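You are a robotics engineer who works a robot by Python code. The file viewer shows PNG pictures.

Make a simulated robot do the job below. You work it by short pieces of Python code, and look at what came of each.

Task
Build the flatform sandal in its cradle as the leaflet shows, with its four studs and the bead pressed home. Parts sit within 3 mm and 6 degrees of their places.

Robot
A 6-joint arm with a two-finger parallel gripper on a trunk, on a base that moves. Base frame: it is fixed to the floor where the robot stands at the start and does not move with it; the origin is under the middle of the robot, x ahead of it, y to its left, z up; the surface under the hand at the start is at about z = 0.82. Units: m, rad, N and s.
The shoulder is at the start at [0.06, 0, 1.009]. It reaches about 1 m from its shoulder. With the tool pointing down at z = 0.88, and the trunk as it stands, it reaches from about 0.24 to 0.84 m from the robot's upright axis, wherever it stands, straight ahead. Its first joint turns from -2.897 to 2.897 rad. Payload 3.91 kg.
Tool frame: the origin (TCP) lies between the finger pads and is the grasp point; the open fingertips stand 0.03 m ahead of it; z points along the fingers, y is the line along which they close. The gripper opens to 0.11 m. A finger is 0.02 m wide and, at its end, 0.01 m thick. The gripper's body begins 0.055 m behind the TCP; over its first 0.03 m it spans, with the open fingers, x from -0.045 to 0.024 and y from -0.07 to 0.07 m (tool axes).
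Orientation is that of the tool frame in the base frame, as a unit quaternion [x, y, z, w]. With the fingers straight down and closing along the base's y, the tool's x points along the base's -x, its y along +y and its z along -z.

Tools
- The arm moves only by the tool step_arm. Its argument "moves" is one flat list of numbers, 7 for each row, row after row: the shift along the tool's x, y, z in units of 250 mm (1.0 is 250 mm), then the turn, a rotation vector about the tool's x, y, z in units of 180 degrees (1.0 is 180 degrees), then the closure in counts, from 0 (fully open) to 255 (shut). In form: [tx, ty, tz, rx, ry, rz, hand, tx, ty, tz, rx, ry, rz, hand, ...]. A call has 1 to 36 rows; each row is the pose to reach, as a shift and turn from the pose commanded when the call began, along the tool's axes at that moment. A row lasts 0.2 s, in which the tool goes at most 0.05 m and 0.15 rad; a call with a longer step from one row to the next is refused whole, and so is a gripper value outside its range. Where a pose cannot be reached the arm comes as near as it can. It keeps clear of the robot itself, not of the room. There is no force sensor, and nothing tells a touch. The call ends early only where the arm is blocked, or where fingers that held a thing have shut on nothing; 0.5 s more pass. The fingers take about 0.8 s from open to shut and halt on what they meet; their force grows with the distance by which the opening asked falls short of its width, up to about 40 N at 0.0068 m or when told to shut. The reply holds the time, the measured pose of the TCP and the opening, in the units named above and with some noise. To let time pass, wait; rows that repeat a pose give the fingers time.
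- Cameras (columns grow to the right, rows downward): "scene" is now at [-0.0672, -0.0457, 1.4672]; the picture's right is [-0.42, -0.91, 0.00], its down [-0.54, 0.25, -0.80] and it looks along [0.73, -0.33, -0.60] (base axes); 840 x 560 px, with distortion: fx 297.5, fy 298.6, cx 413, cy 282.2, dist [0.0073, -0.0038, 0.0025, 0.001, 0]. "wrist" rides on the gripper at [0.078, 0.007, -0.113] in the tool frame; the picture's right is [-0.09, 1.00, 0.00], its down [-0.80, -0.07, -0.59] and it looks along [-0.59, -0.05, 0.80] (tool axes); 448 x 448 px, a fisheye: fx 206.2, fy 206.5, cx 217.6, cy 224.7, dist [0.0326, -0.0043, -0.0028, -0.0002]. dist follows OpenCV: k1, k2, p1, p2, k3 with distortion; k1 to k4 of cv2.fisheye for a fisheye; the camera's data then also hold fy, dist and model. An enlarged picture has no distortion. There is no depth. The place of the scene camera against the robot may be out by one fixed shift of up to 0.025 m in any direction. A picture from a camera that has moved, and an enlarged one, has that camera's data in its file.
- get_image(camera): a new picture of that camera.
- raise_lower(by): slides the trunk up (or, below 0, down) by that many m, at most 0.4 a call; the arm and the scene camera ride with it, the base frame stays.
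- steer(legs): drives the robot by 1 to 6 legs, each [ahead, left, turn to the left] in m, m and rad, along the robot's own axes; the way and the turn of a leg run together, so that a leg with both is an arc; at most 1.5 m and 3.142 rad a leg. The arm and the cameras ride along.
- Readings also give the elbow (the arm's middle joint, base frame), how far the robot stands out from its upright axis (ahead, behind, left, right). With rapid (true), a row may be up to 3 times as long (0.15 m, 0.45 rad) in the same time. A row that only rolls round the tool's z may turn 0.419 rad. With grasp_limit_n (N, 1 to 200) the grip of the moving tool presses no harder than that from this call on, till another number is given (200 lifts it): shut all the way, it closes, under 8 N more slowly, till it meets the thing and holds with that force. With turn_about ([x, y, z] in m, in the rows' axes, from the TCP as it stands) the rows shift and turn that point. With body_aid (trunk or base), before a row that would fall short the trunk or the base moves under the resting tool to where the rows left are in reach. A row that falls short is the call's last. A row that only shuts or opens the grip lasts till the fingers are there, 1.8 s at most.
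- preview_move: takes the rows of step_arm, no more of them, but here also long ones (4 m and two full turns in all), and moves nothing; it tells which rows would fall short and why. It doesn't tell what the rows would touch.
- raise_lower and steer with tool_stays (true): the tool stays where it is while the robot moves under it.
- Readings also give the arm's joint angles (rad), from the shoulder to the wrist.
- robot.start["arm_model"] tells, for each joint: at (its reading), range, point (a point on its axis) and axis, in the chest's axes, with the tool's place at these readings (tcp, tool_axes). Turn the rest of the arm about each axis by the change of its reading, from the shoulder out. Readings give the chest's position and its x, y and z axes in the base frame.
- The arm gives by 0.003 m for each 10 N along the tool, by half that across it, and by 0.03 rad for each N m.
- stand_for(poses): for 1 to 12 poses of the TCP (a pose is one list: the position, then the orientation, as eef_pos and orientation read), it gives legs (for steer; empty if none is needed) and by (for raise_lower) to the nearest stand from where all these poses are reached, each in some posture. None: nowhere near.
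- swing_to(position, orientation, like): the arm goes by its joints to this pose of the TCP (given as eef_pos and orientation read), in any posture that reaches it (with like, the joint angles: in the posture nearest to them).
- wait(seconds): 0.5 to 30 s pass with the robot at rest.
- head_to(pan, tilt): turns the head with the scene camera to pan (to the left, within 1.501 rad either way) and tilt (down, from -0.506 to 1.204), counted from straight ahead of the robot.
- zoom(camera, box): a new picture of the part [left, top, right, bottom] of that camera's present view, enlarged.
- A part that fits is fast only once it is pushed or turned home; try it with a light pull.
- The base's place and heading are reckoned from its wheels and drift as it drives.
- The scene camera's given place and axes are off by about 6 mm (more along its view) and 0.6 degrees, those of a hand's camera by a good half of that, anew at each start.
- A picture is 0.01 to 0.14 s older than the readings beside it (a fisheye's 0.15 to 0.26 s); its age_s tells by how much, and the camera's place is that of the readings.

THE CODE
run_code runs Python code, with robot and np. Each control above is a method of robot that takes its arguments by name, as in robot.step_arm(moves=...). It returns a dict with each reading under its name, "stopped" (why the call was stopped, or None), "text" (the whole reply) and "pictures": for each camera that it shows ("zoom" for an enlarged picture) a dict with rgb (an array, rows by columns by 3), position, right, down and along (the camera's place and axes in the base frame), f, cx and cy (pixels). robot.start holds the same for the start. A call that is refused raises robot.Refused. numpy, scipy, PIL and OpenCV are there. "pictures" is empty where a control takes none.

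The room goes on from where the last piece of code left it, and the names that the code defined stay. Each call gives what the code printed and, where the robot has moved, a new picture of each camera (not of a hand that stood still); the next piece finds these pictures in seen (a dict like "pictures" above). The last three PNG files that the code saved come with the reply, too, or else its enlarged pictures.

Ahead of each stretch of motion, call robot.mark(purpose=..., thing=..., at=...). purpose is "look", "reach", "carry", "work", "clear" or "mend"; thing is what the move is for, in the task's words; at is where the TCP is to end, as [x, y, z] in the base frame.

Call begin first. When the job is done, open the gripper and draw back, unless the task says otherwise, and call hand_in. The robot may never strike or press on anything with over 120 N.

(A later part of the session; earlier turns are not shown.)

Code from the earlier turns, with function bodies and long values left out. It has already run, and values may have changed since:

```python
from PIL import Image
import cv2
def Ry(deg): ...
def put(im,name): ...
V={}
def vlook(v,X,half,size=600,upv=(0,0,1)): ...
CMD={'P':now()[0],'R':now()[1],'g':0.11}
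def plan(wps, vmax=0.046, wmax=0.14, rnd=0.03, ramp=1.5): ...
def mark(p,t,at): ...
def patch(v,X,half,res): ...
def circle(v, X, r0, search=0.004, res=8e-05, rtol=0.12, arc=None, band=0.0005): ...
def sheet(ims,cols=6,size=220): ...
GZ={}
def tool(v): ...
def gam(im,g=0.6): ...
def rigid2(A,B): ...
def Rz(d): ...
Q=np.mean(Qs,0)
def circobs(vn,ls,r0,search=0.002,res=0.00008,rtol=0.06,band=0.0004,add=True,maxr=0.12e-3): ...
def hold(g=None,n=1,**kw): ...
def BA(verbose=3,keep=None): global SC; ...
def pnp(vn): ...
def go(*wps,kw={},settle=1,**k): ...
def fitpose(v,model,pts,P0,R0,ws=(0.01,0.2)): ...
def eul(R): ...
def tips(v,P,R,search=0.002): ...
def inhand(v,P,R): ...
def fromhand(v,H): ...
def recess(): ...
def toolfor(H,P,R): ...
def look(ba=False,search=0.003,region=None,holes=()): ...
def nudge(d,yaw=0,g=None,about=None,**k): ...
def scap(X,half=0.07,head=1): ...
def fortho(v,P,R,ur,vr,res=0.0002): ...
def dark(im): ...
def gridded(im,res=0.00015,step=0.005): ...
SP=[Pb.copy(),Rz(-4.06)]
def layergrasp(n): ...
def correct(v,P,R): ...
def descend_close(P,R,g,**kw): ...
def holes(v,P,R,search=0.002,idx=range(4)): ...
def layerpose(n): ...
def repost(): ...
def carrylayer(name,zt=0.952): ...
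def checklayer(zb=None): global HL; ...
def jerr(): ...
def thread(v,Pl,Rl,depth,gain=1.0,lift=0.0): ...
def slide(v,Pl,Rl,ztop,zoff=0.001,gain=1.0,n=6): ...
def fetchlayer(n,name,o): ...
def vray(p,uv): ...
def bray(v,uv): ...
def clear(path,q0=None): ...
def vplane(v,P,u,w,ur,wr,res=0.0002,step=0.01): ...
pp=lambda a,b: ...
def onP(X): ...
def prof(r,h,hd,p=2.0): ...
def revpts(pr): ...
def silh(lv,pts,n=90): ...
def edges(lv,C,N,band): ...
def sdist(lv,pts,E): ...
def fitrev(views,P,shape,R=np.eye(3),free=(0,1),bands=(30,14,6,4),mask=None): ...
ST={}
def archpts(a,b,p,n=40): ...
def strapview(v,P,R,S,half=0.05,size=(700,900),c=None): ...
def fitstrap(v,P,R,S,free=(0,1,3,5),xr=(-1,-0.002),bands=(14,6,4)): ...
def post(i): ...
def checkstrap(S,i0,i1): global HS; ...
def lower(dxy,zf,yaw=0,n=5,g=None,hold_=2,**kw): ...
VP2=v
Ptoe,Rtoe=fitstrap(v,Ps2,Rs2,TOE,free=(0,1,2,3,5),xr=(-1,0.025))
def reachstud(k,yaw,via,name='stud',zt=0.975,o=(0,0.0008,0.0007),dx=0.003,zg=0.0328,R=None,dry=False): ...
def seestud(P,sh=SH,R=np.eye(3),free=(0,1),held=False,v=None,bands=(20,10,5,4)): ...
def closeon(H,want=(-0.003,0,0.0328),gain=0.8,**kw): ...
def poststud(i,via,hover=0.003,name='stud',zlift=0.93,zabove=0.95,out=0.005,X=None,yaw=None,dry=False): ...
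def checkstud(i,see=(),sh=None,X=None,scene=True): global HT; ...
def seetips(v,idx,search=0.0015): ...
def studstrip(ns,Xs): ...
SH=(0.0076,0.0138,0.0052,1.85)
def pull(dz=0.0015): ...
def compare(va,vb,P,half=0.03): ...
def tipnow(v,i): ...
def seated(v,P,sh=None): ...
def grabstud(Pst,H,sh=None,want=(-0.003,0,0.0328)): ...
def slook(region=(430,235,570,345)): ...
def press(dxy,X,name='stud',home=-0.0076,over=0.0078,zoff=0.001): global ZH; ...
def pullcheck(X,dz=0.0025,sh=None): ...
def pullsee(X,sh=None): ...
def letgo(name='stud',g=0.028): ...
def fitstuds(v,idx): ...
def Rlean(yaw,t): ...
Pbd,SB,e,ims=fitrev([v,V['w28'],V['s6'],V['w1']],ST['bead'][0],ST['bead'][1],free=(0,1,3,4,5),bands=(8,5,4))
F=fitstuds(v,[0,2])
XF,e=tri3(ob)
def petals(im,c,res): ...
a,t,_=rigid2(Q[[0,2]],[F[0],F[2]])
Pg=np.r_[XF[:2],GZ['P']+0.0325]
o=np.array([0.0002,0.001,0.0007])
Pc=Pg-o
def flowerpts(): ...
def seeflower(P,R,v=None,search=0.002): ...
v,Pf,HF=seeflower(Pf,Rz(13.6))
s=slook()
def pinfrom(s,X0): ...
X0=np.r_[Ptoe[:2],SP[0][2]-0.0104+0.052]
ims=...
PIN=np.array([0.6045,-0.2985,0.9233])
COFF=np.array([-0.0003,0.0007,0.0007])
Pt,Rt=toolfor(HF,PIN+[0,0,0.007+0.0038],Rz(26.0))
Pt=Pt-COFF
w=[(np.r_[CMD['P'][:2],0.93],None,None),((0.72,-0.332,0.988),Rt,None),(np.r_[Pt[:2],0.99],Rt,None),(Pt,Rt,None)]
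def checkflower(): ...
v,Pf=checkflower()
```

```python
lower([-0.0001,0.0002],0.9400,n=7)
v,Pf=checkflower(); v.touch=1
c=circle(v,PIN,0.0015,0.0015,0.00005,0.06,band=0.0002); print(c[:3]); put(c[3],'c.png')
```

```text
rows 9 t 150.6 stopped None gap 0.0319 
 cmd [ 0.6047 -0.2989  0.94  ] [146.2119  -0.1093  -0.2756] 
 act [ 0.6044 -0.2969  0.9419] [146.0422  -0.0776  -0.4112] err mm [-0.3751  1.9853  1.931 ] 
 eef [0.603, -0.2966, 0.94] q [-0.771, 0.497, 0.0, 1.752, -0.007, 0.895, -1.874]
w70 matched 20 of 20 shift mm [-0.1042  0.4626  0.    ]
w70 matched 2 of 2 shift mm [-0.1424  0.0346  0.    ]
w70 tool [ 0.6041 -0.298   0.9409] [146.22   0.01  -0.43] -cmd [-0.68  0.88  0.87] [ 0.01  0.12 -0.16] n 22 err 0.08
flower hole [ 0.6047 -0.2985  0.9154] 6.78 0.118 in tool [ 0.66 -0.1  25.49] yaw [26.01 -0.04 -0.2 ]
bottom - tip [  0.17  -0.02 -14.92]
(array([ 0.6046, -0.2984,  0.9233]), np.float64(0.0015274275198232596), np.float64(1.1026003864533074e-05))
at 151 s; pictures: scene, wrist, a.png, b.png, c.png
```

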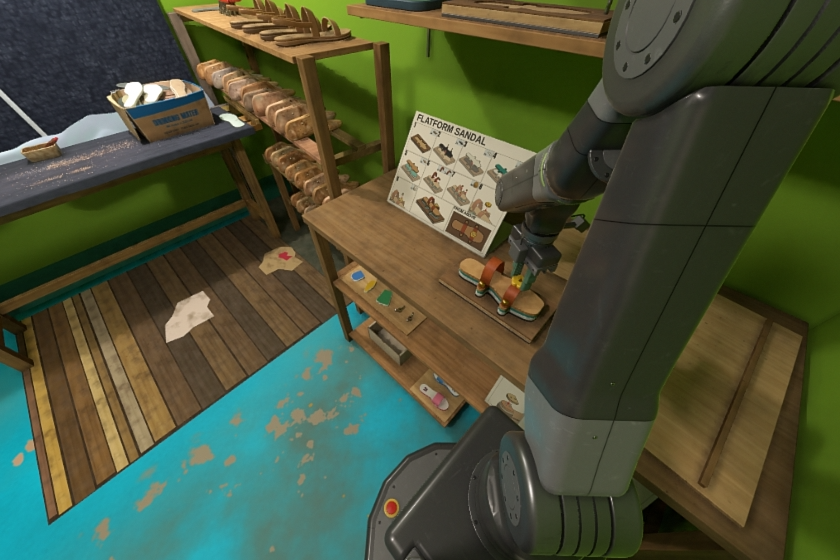

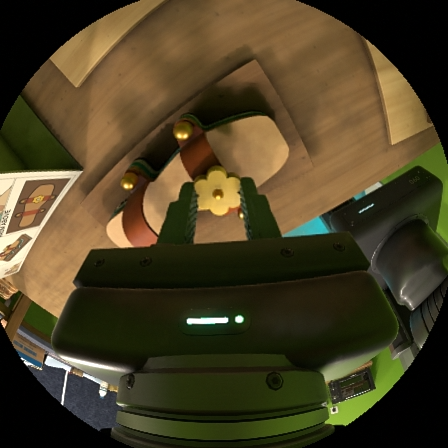

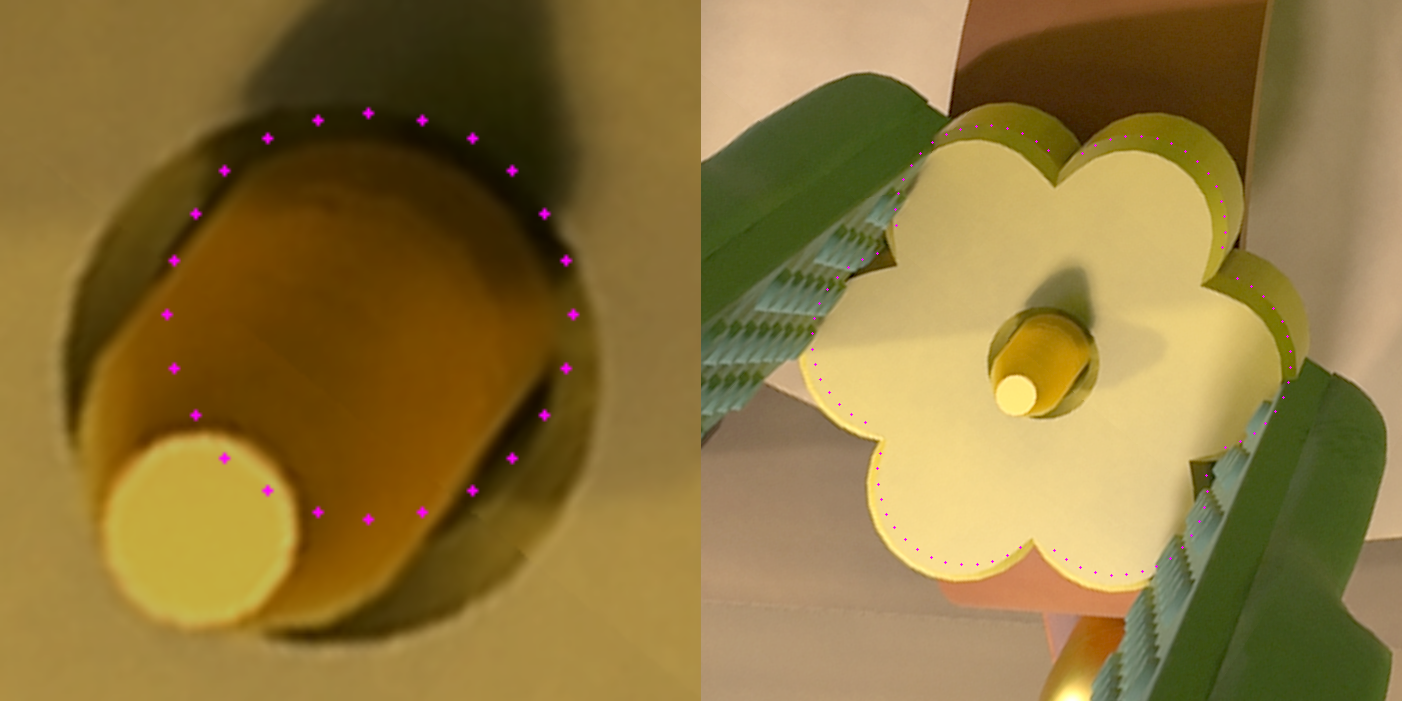

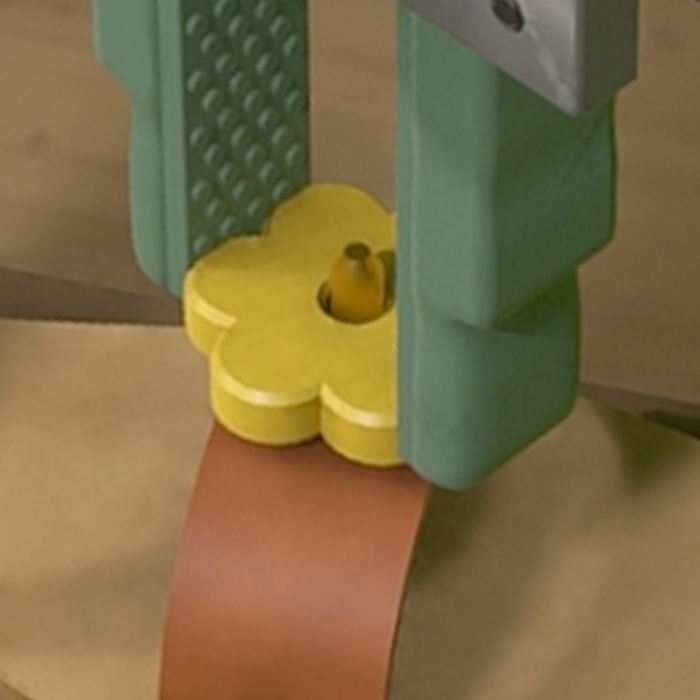

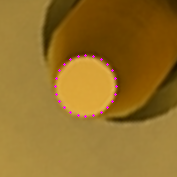

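```python
mark('clear','flower',CMD['P'])
hold(0.048)
v=look(); c=circle(v,PIN,0.0015,0.0015,0.00005,0.06,band=0.0002); print(c[:3]); PIN=c[0]
im=gam(patch(v,PIN-[0,0,0.008],0.028,0.00008),0.6).copy()
for p in flowerpts()@Rz(26).T: cv2.circle(im,(int(round(350-p[1]/8e-5)),int(round(350-p[0]/8e-5))),1,(255,0,255),-1)
put(im,'c.png')
ST['bead']=(Pbd,SB)
reachstud('bead',146,[((0.76,-0.31,0.975),Rlean(146,4),0.03)],name='bead',zt=0.995,o=(0.0004,0.0012,0.0007),R=Rlean(146,5),dx=0.0,zg=0.033)
v,Pst,HT=seestud(Pbd,SB)
```

```text
rows 1 t 151.4 stopped None gap 0.0482 
 cmd [ 0.6047 -0.2989  0.94  ] [146.2119  -0.1093  -0.2756] 
 act [ 0.6048 -0.2982  0.9407] [146.1901  -0.0153  -0.41  ] err mm [0.0205 0.7303 0.6669] 
 eef [0.6033, -0.2967, 0.9408] q [-0.771, 0.499, 0.0, 1.752, -0.007, 0.895, -1.874]
w71 matched 21 of 21 shift mm [0.8496 0.3792 0.    ]
w71 matched 2 of 2 shift mm [0.1709 0.0389 0.    ]
w71 tool [ 0.6038 -0.2979  0.9402] [146.22  -0.03  -0.49] -cmd [-0.98  1.    0.2 ] [ 0.01  0.08 -0.21] n 23 err 0.08
(array([ 0.6046, -0.2984,  0.9233]), np.float64(0.0015282780487298302), np.float64(1.0371753474663148e-05))
clear leaflet/wall/shelf [0.031 0.071 0.057] ikerr 0.0 j7 -2.17 -1.88 elbow min 0.72 rows 12
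rows 15 t 154.5 stopped None gap 0.0292 
 cmd [ 0.8948 -0.2828  0.8603] [146.      -4.1399   2.7924] 
 act [ 0.8942 -0.2825  0.8617] [145.9514  -4.2702   2.8426] err mm [-0.5241  0.2583  1.3851] 
 eef [0.8929, -0.2813, 0.8624] q [-0.497, 1.141, 0.0, 0.75, 0.079, 1.295, -2.173]
w72 matched 20 of 20 shift mm [ 0.1961 -0.2805  0.    ]
w72 matched 1 of 1 shift mm [-0.0794 -0.0911  0.    ]
w72 tool [ 0.8939 -0.2817  0.8618] [146.    -4.19   2.93] -cmd [-0.85  1.05  1.43] [-0.   -0.05  0.14] n 21 err 0.06
stud [ 0.8928 -0.2799  0.8282] err 0.077 in tool [ 1.08 -0.89 33.65]
at 155 s; pictures: scene, wrist, c.png, a.png
```

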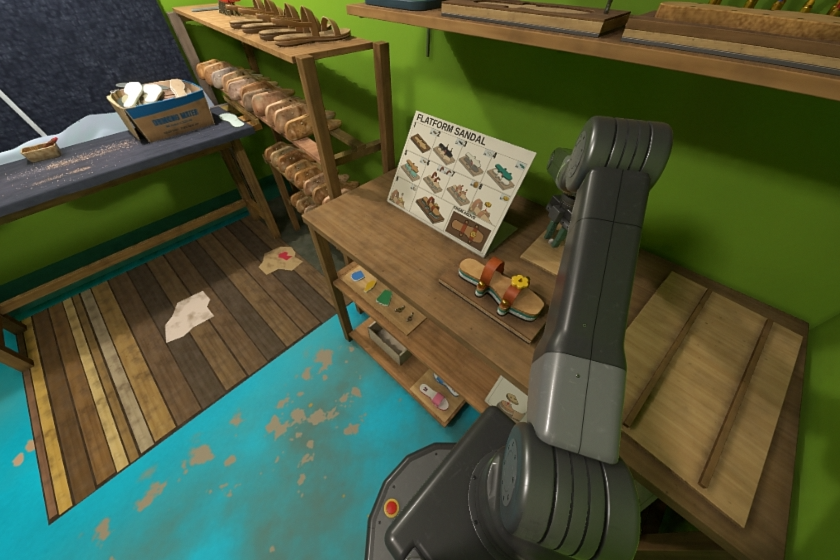

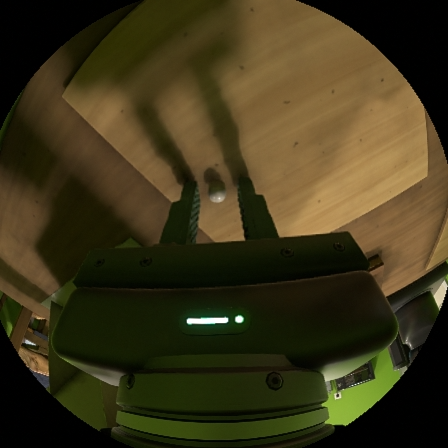

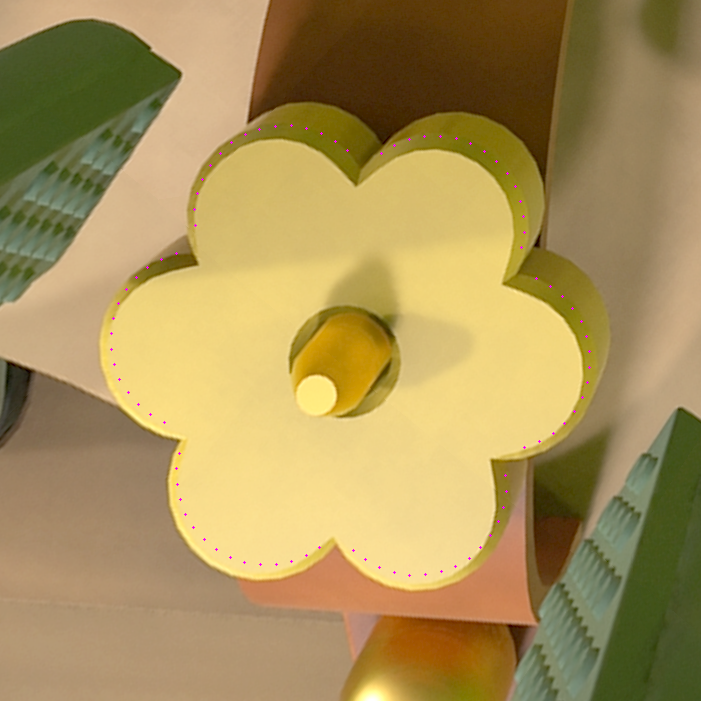

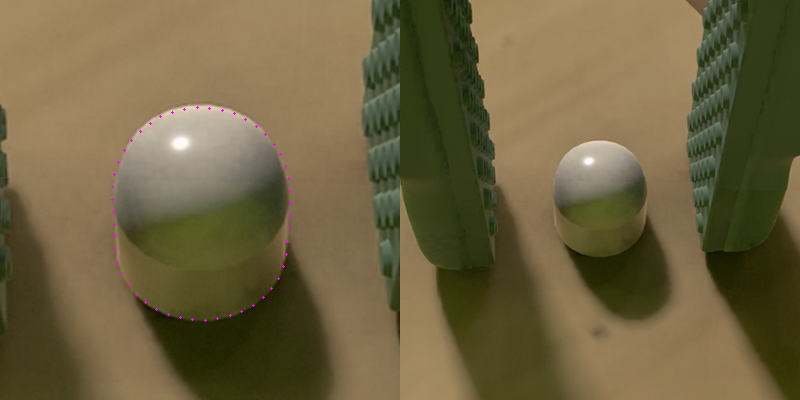

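```python
SB=(0.00705,0.0149,0.0064,2.0)
closeon(HT,(0,0,0.0329),gain=0.65,grasp_limit_n=200)
v=look(); Pt,Rt=tool(v); P0_=Pst-Rt[:,1]*((Pst-Pt)@Rt[:,1]); v,Pst2,HT=seestud(P0_,SB,held=True,v=v)
```

```text
rows 2 t 155.4 stopped None gap 0.0126 
 cmd [ 0.8956 -0.2826  0.8598] [146.      -4.1399   2.7924] 
 act [ 0.8949 -0.2818  0.861 ] [146.0459  -4.2605   2.9811] err mm [-0.7489  0.8077  1.1517] 
 eef [0.8939, -0.2808, 0.8616] q [-0.497, 1.145, 0.0, 0.747, 0.079, 1.297, -2.173]
w73 matched 19 of 19 shift mm [ 0.9735 -0.1382  0.    ]
w73 matched 1 of 1 shift mm [-0.1678 -0.0394  0.    ]
w73 tool [ 0.8943 -0.2814  0.8605] [145.99  -4.24   2.83] -cmd [-1.31  1.22  0.68] [-0.01 -0.1   0.04] n 20 err 0.05
stud [ 0.8928 -0.2803  0.8282] err 0.044 in tool [ 1.03 -0.06 32.34]
at 155 s; pictures: scene, wrist, a.png
```

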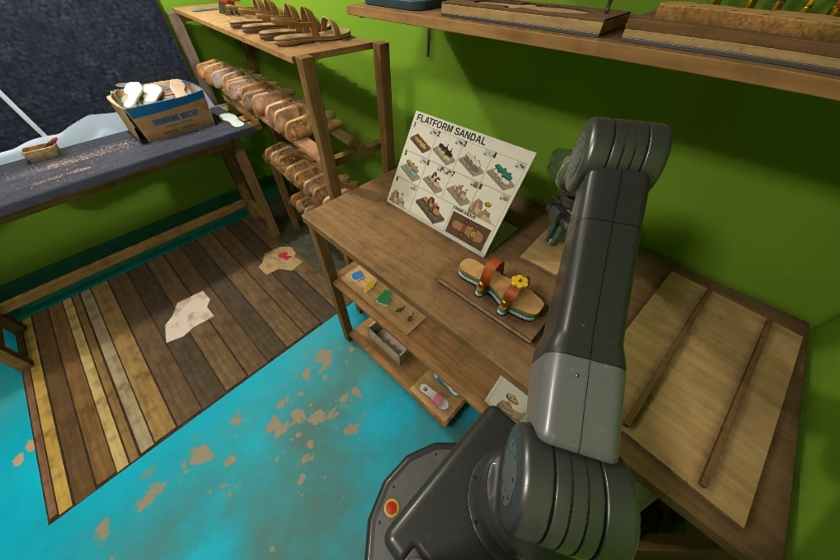

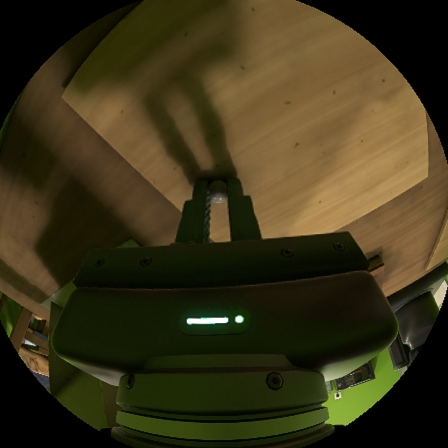

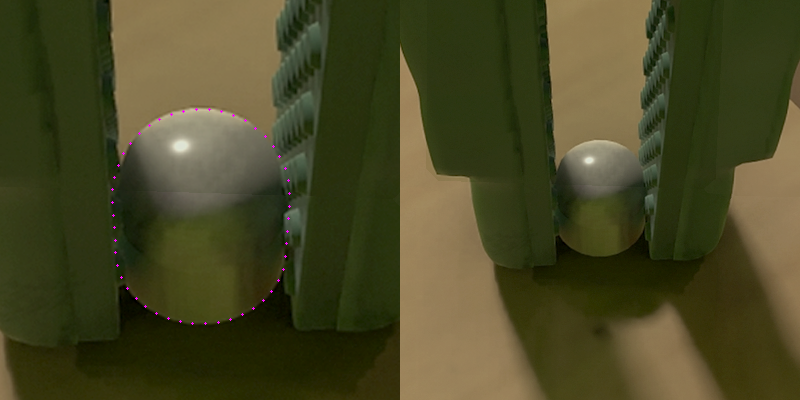

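```python
COFF=np.array([-0.0007,0.0008,0.0008])
poststud(None,[((0.75,-0.305,0.985),None,None)],name='bead',zabove=0.992,out=0.0,hover=0.0035,X=PIN,yaw=146)
v,Pst=checkstud(None,X=PIN,sh=SB)
```

```text
clear leaflet/wall/shelf [0.031 0.07  0.05 ] ikerr 0.0 j7 -2.17 -1.98 elbow min 0.72 rows 12
rows 15 t 158.5 stopped None gap 0.0126 
 cmd [ 0.6068 -0.3002  0.9583] [146.      -4.2431   2.8282] 
 act [ 0.6058 -0.3002  0.9588] [145.8913  -4.1955   2.8408] err mm [-0.9476  0.0132  0.5347] 
 eef [0.6046, -0.2975, 0.9571] q [-0.723, 0.482, 0.0, 1.691, 0.099, 1.002, -1.979]
w74 matched 21 of 21 shift mm [ 0.3185 -0.4968  0.    ]
w74 matched 2 of 2 shift mm [-0.077  -0.0206  0.    ]
w74 tool [ 0.6058 -0.2987  0.9587] [146.01  -4.21   2.8 ] -cmd [-0.94  1.57  0.36] [ 0.01  0.03 -0.03] n 23 err 0.1
in tool [ 1.01 -0.05 32.34] was [ 1.03 -0.06 32.34] | bottom - tip mm [-0.24  0.76  3.06] tilt [-0.03  0.02]
at 159 s; pictures: scene, wrist, a.png
```

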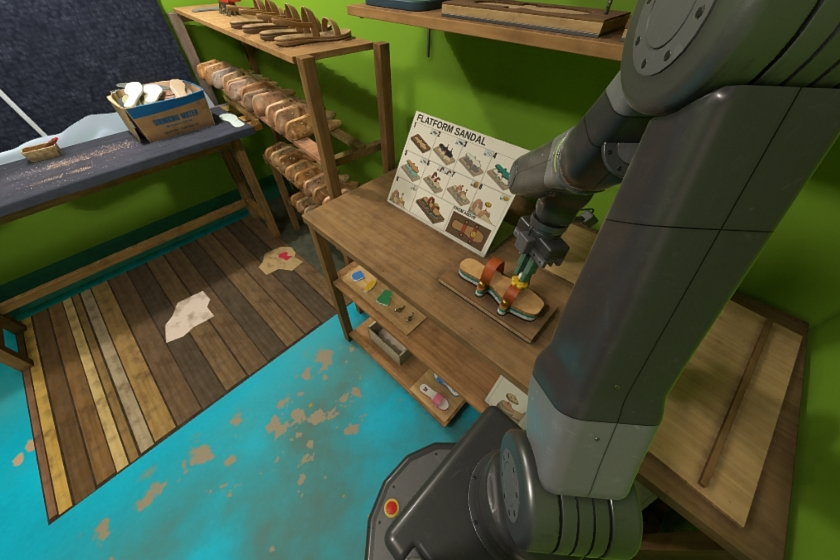

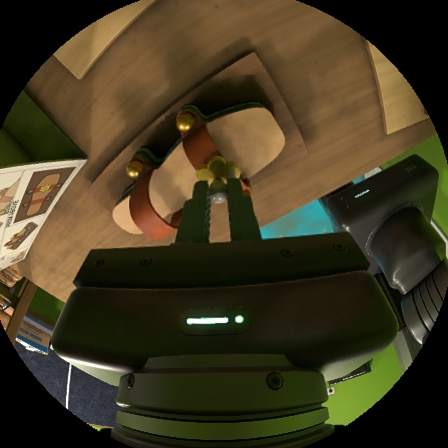

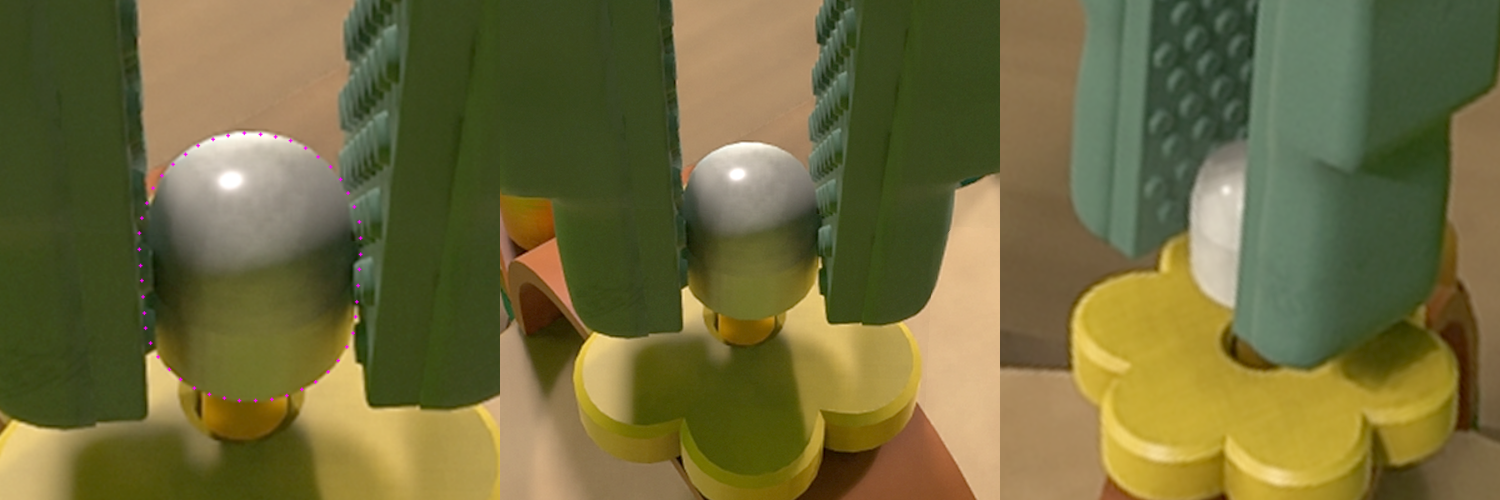

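```python
lower([0.0,-0.0005],CMD['P'][2]-0.007,n=5)
v,Pst=checkstud(None,X=PIN,sh=SB); v.touch=1
```

```text
rows 7 t 160.0 stopped None gap 0.0126 
 cmd [ 0.6068 -0.3007  0.9513] [146.      -4.2431   2.8282] 
 act [ 0.6082 -0.2998  0.9527] [145.9657  -4.1409   2.7742] err mm [1.3883 0.9098 1.4059] 
 eef [0.606, -0.2997, 0.9525] q [-0.719, 0.494, 0.0, 1.696, 0.101, 0.984, -1.986]
w75 matched 19 of 19 shift mm [0.5327 0.2079 0.    ]
w75 matched 2 of 3 shift mm [-0.175   0.0668  0.    ]
w75 tool [ 0.6069 -0.2999  0.9517] [146.02  -4.24   2.78] -cmd [0.14 0.8  0.42] [ 0.02  0.01 -0.05] n 21 err 0.1
in tool [ 1.08 -0.04 32.34] was [ 1.03 -0.06 32.34] | bottom - tip mm [ 0.87 -0.57 -3.89] tilt [-0.01  0.05]
at 160 s; pictures: scene, wrist, a.png
```

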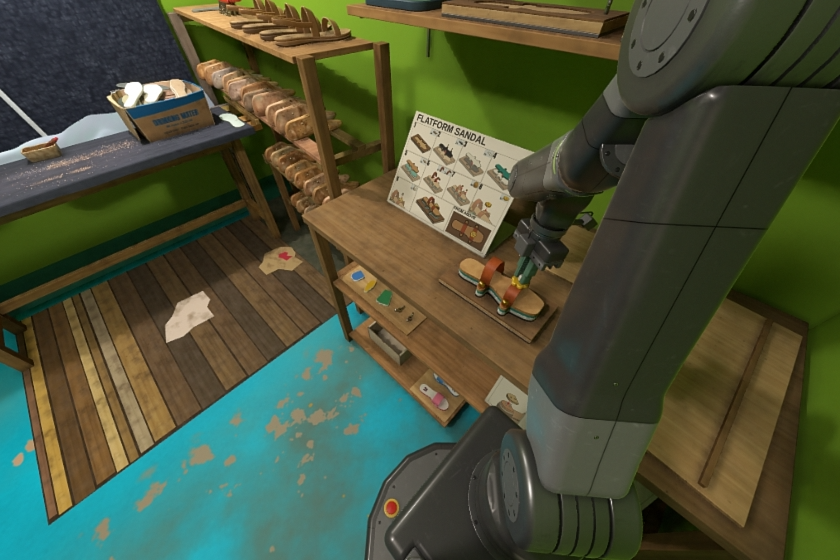

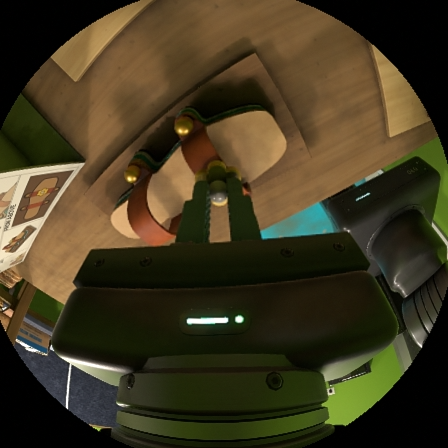

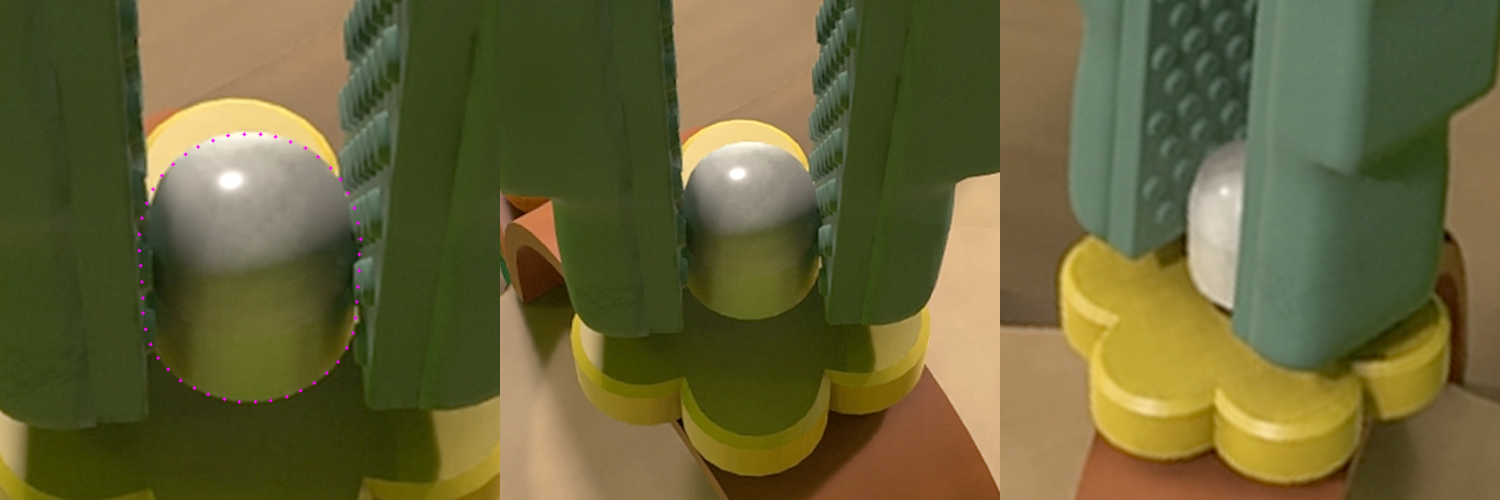

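```python
X=PIN
press([-0.0009,0.0006],X,name='bead',home=-0.007,zoff=0.0006,over=0.0075)
v,Pst=checkstud(None,X=X,sh=SB); v.touch=1; vpress=v; Ppress=Pst
put(np.array(Image.open('a.png')),'b.png')
if Pst[2]-X[2]<-0.0063:
    pull(0.0035); v,Pst=pullsee(X,SB)
```

```text
rows 7 t 161.5 stopped None gap 0.0126 
 cmd [ 0.6059 -0.3001  0.9405] [146.      -4.2431   2.8282] 
 act [ 0.6068 -0.2994  0.9482] [146.0721  -4.112    2.9397] err mm [0.956  0.7107 7.7311] 
 eef [0.6057, -0.2983, 0.9488] q [-0.721, 0.501, 0.0, 1.7, 0.103, 0.972, -1.986]
w76 matched 7 of 13 shift mm [-1.4108 -1.6004  0.    ]
w76 matched 14 of 14 shift mm [-0.2015 -0.0321  0.    ]
w76 tool [ 0.606  -0.299   0.9485] [146.06  -4.05   2.91] -cmd [0.17 1.12 8.04] [0.06 0.19 0.08] n 21 err 0.13
in tool [ 0.99  0.21 32.35] was [ 1.03 -0.06 32.34] | bottom - tip mm [-0.12  0.26 -7.06] tilt [-0.19 -0.08]
rows 6 t 162.8 stopped None gap 0.0126 
 cmd [ 0.6059 -0.3001  0.9515] [146.      -4.2431   2.8282] 
 act [ 0.6063 -0.2989  0.9514] [145.992   -4.3637   2.9433] err mm [ 0.4541  1.2955 -0.0623] 
 eef [0.6055, -0.299, 0.9522] q [-0.721, 0.492, 0.0, 1.698, 0.103, 0.983, -1.984]
w77 matched 22 of 22 shift mm [0.1608 0.0932 0.    ]
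w77 no matches
w77 tool [ 0.6056 -0.2988  0.9513] [146.01  -4.27   2.8 ] -cmd [-0.23  1.35 -0.17] [ 0.01 -0.03 -0.03] n 22 err 0.13
in tool [ 1.07 -0.02 32.34] was [ 1.03 -0.06 32.34] | bottom - tip mm [-0.43  0.58 -4.27] tilt [0.03 0.03]
rise mm [-0.32  0.31  2.79]
at 163 s; pictures: scene, wrist, b.png, a.png, c.png
```

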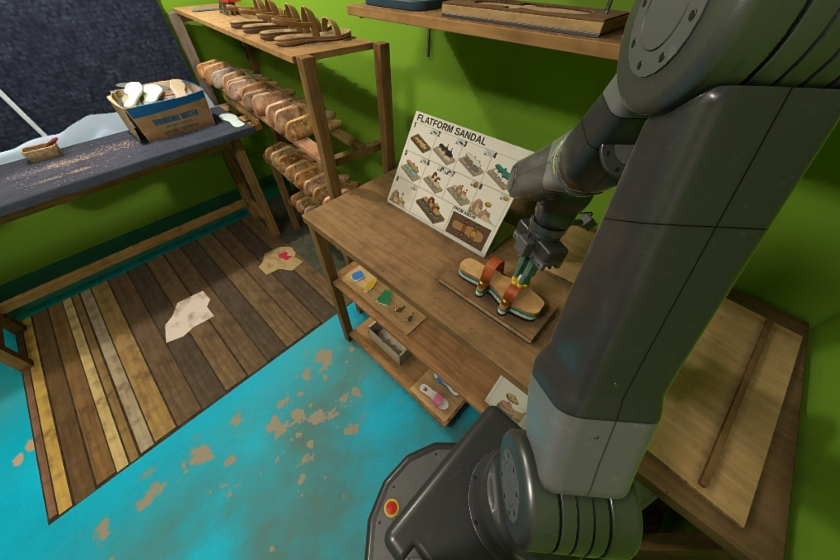

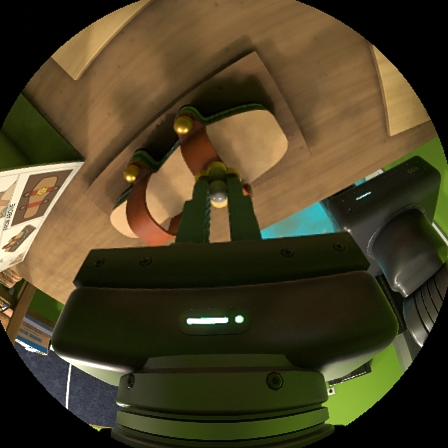

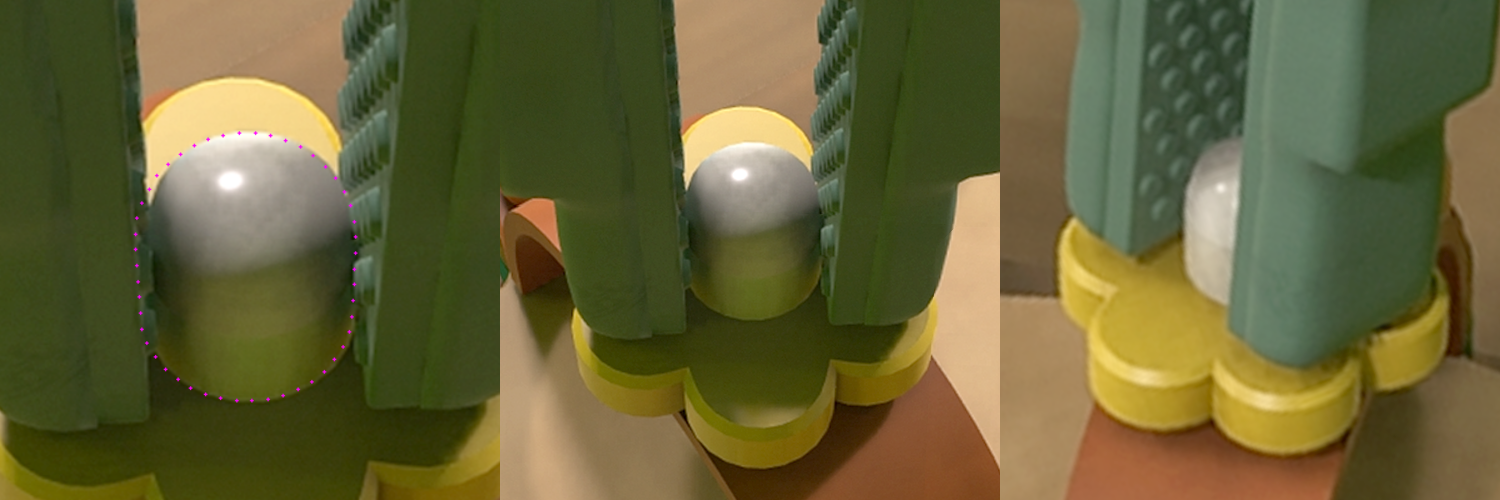

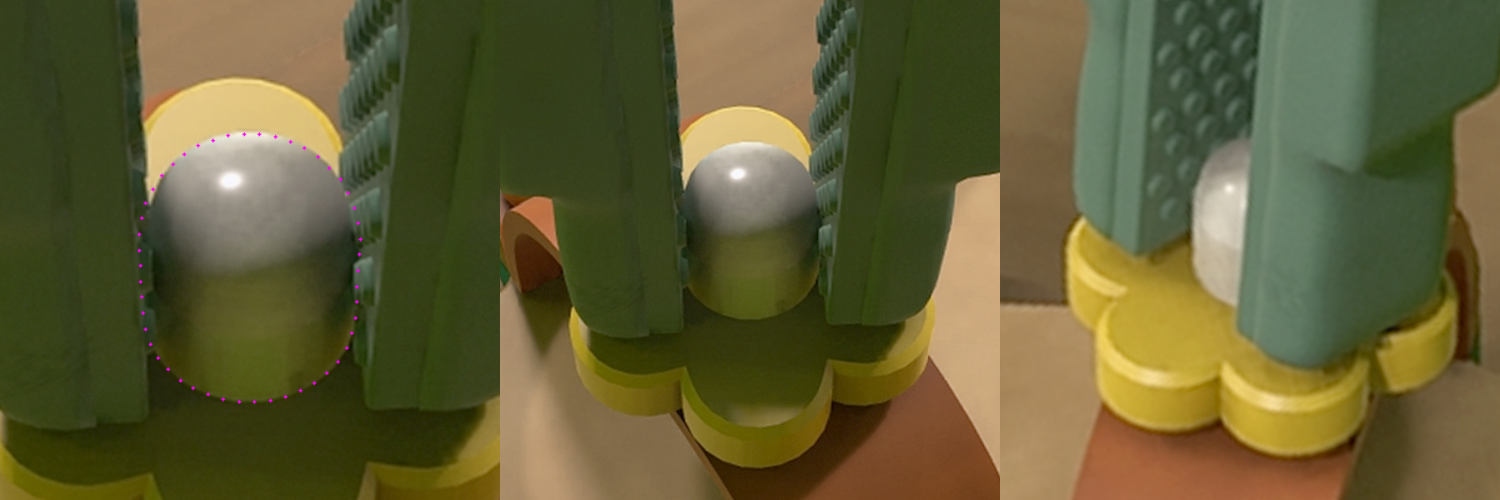

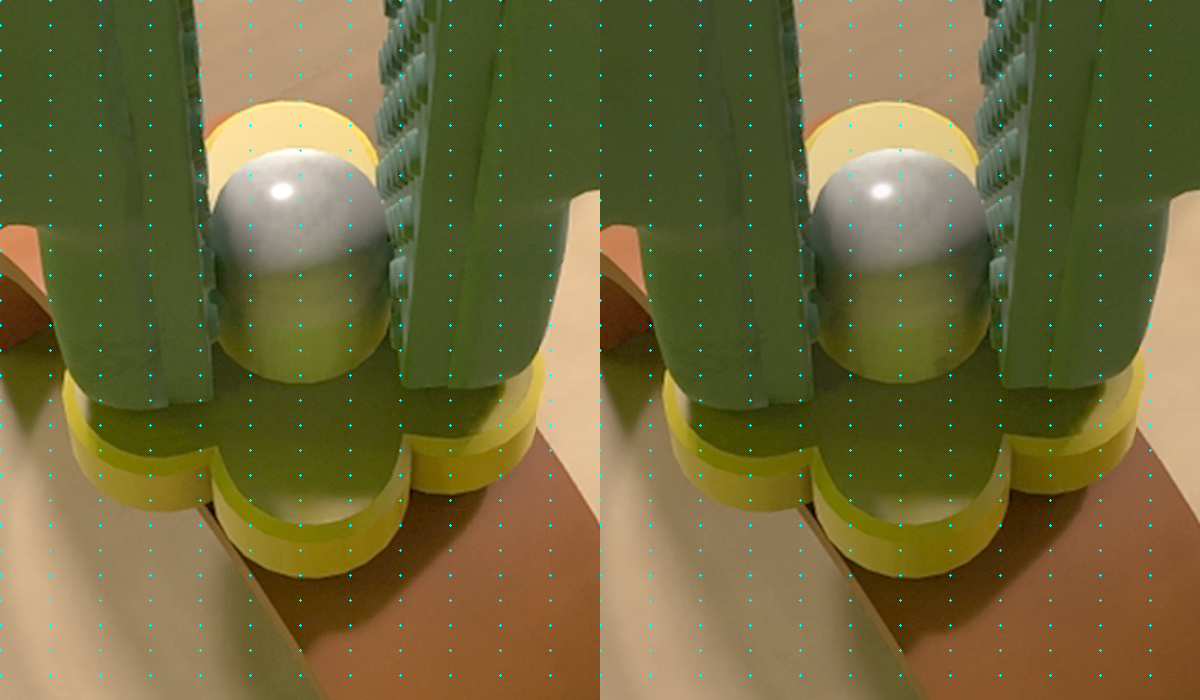

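```python
s=scap(post(3),0.03)
put(np.hstack([gam(vlook(x,post(3)-[0,0,0.015],0.035,600)['rgb'],0.6) for x in (V['s9'],s)]),'b.png')
letgo('bead',0.03)
v=look(); VR=v
Pend=np.array([0.665,-0.345,1.045])
w=[(CMD['P']+[0.002,-0.001,0.06],None,0.05),(Pend,None,0.11)]
clear(plan(w,ramp=2.5)); mark('clear','sandal',Pend); go(*w,ramp=2.5,settle=2)
v=look(); VE=v
s=slook()
put(gam(vlook(s,(0.605,-0.26,0.885),0.13,(1200,800))['rgb'],0.7),'a.png')
put(gam(vlook(v,(0.61,-0.255,0.875),0.14,(1200,800))['rgb'],0.7),'c.png')
```

```text
rows 3 t 163.9 stopped None gap 0.0295 
 cmd [ 0.6059 -0.3001  0.948 ] [146.      -4.2431   2.8282] 
 act [ 0.6056 -0.2994  0.9492] [145.9736  -4.3081   2.7455] err mm [-0.2327  0.7429  1.1801] 
 eef [0.6062, -0.2982, 0.9497] q [-0.723, 0.497, 0.0, 1.7, 0.101, 0.977, -1.983]
w78 matched 21 of 21 shift mm [ 0.0234 -0.2313  0.    ]
w78 matched 1 of 1 shift mm [-0.0007  0.0258  0.    ]
w78 tool [ 0.606  -0.2988  0.9492] [146.03  -4.28   2.72] -cmd [0.09 1.32 1.19] [ 0.03 -0.04 -0.11] n 22 err 0.12
clear leaflet/wall/shelf [0.156 0.296 0.052] ikerr 0.0 j7 -2.11 -1.98 elbow min 1.47 rows 6
rows 8 t 165.6 stopped None gap 0.1104 
 cmd [ 0.665 -0.345  1.045] [146.      -4.2431   2.8282] 
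 act [ 0.6638 -0.3443  1.0465] [145.9395  -4.3391   2.7806] err mm [-1.1905  0.6982  1.4563] 
 eef [0.6638, -0.3439, 1.0462] q [-0.564, 0.433, 0.0, 1.471, 0.082, 1.283, -2.107]
w79 matched 35 of 35 shift mm [-0.4301 -0.0786  0.    ]
w79 matched 2 of 2 shift mm [0.0019 0.1686 0.    ]
w79 tool [ 0.6648 -0.3444  1.0455] [146.    -4.32   2.85] -cmd [-0.16  0.58  0.52] [-0.   -0.08  0.02] n 37 err 0.07
s10 matched 19 of 19 shift mm [ 0.7166 -0.9338  0.    ]
at 166 s; pictures: scene, wrist, b.png, a.png, c.png
```

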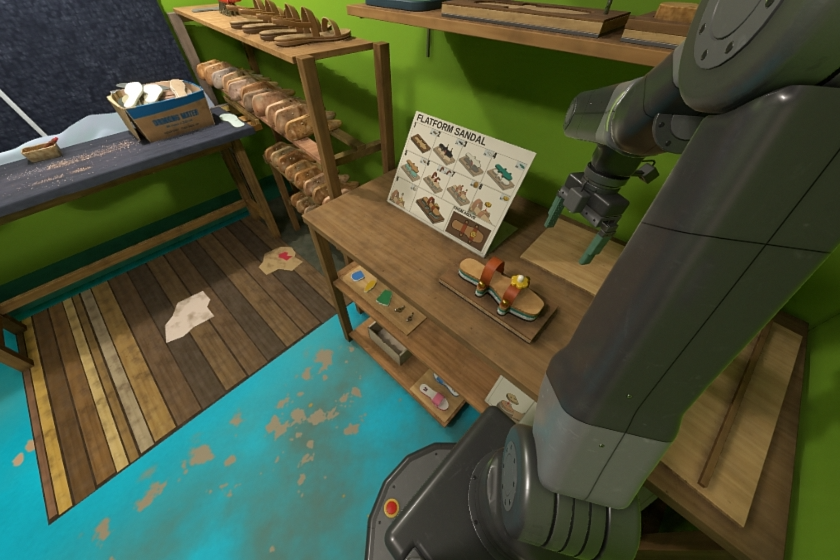

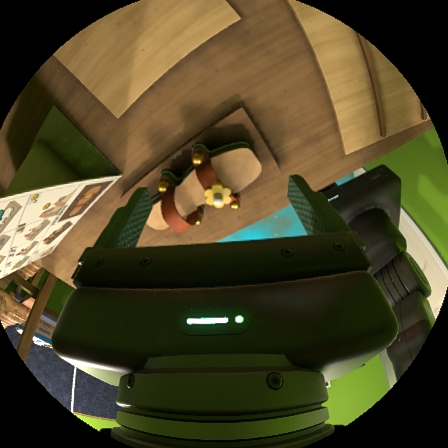

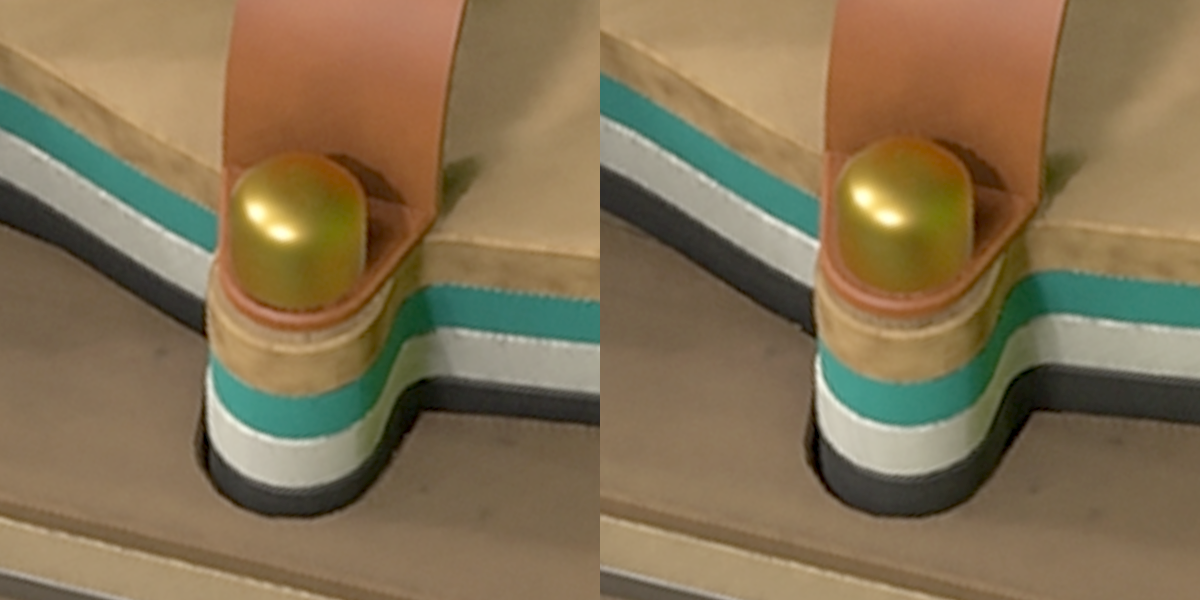

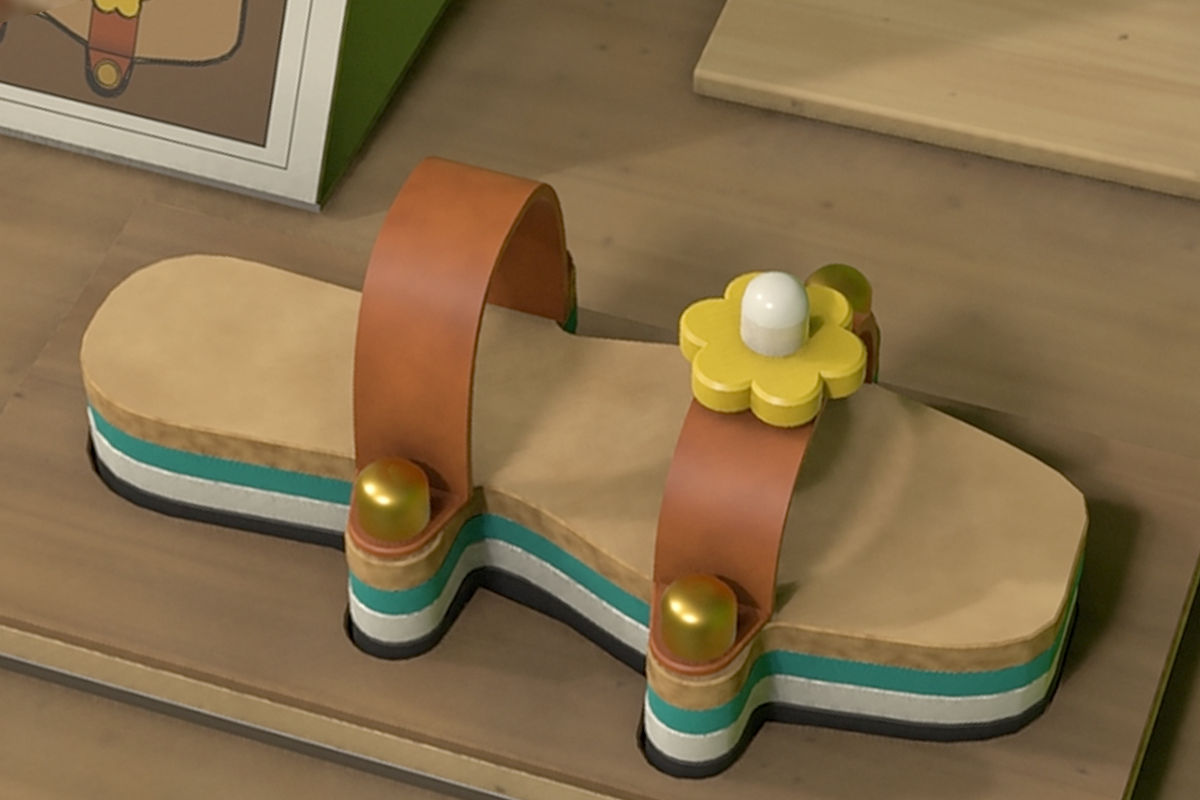

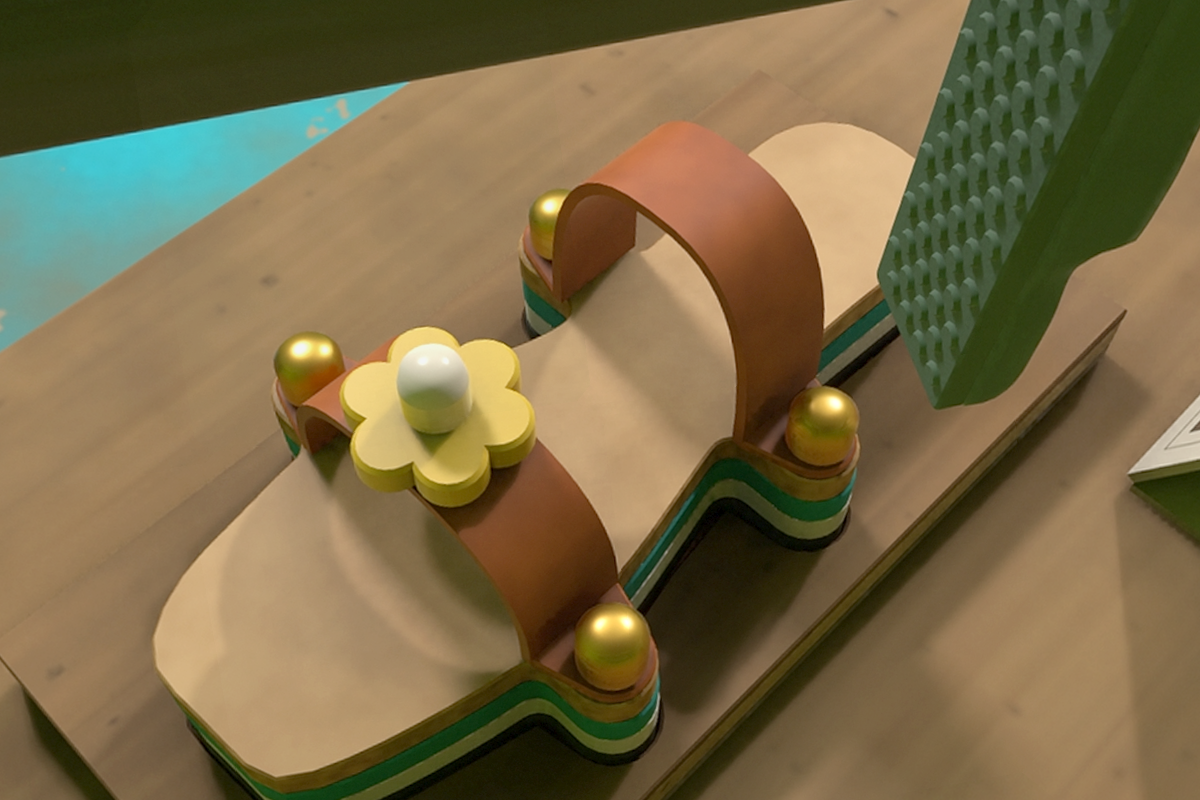

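```python
RC=recess(); ideal=lambda q,z:np.r_[RC[1],z]+Rz(RC[0])@q
ims=[]
for i,vs in ((0,[VE,VR]),(1,[s]),(2,[VE,VR]),(3,[s,VE])):
    X=ideal(Q[i],SP[0][2]-0.0074); P,_,e,im=fitrev(vs,X,SH,free=(0,1,2) if i==3 else (0,1),bands=(14,7,4)); ims+=im; print('stud',i,((P-X)*1e3).round(2))
X=ideal((Q[2]+Q[3])/2,PIN[2]-0.007); P,_,e,im=fitrev([s,VE],X,SB,free=(0,1,2),bands=(14,7,4)); ims+=im; print('bead',((P-X)*1e3).round(2))
put(sheet(ims,5,280),'a.png')
im=gam(patch(VE,X-[0,0,0.001],0.028,0.00008),0.7).copy()
for p in flowerpts()@Rz(RC[0]+30).T: cv2.circle(im,(int(round(350-p[1]/8e-5)),int(round(350-p[0]/8e-5))),1,(255,0,255),-1)
put(im,'b.png')
put(np.vstack([gam(vlook(x,(0.59,-0.255,0.86),0.13,(1200,520))['rgb'],0.7) for x in (V['s7'],s)]),'c.png')
```

```text
stud 0 [ 0.48 -0.15  0.  ]
stud 1 [ 0.19 -0.23  0.  ]
stud 2 [0.65 0.15 0.  ]
stud 3 [ 0.58 -0.44 -0.23]
bead [ 0.41  0.32 -0.31]
at 166 s; pictures: a.png, b.png, c.png
```

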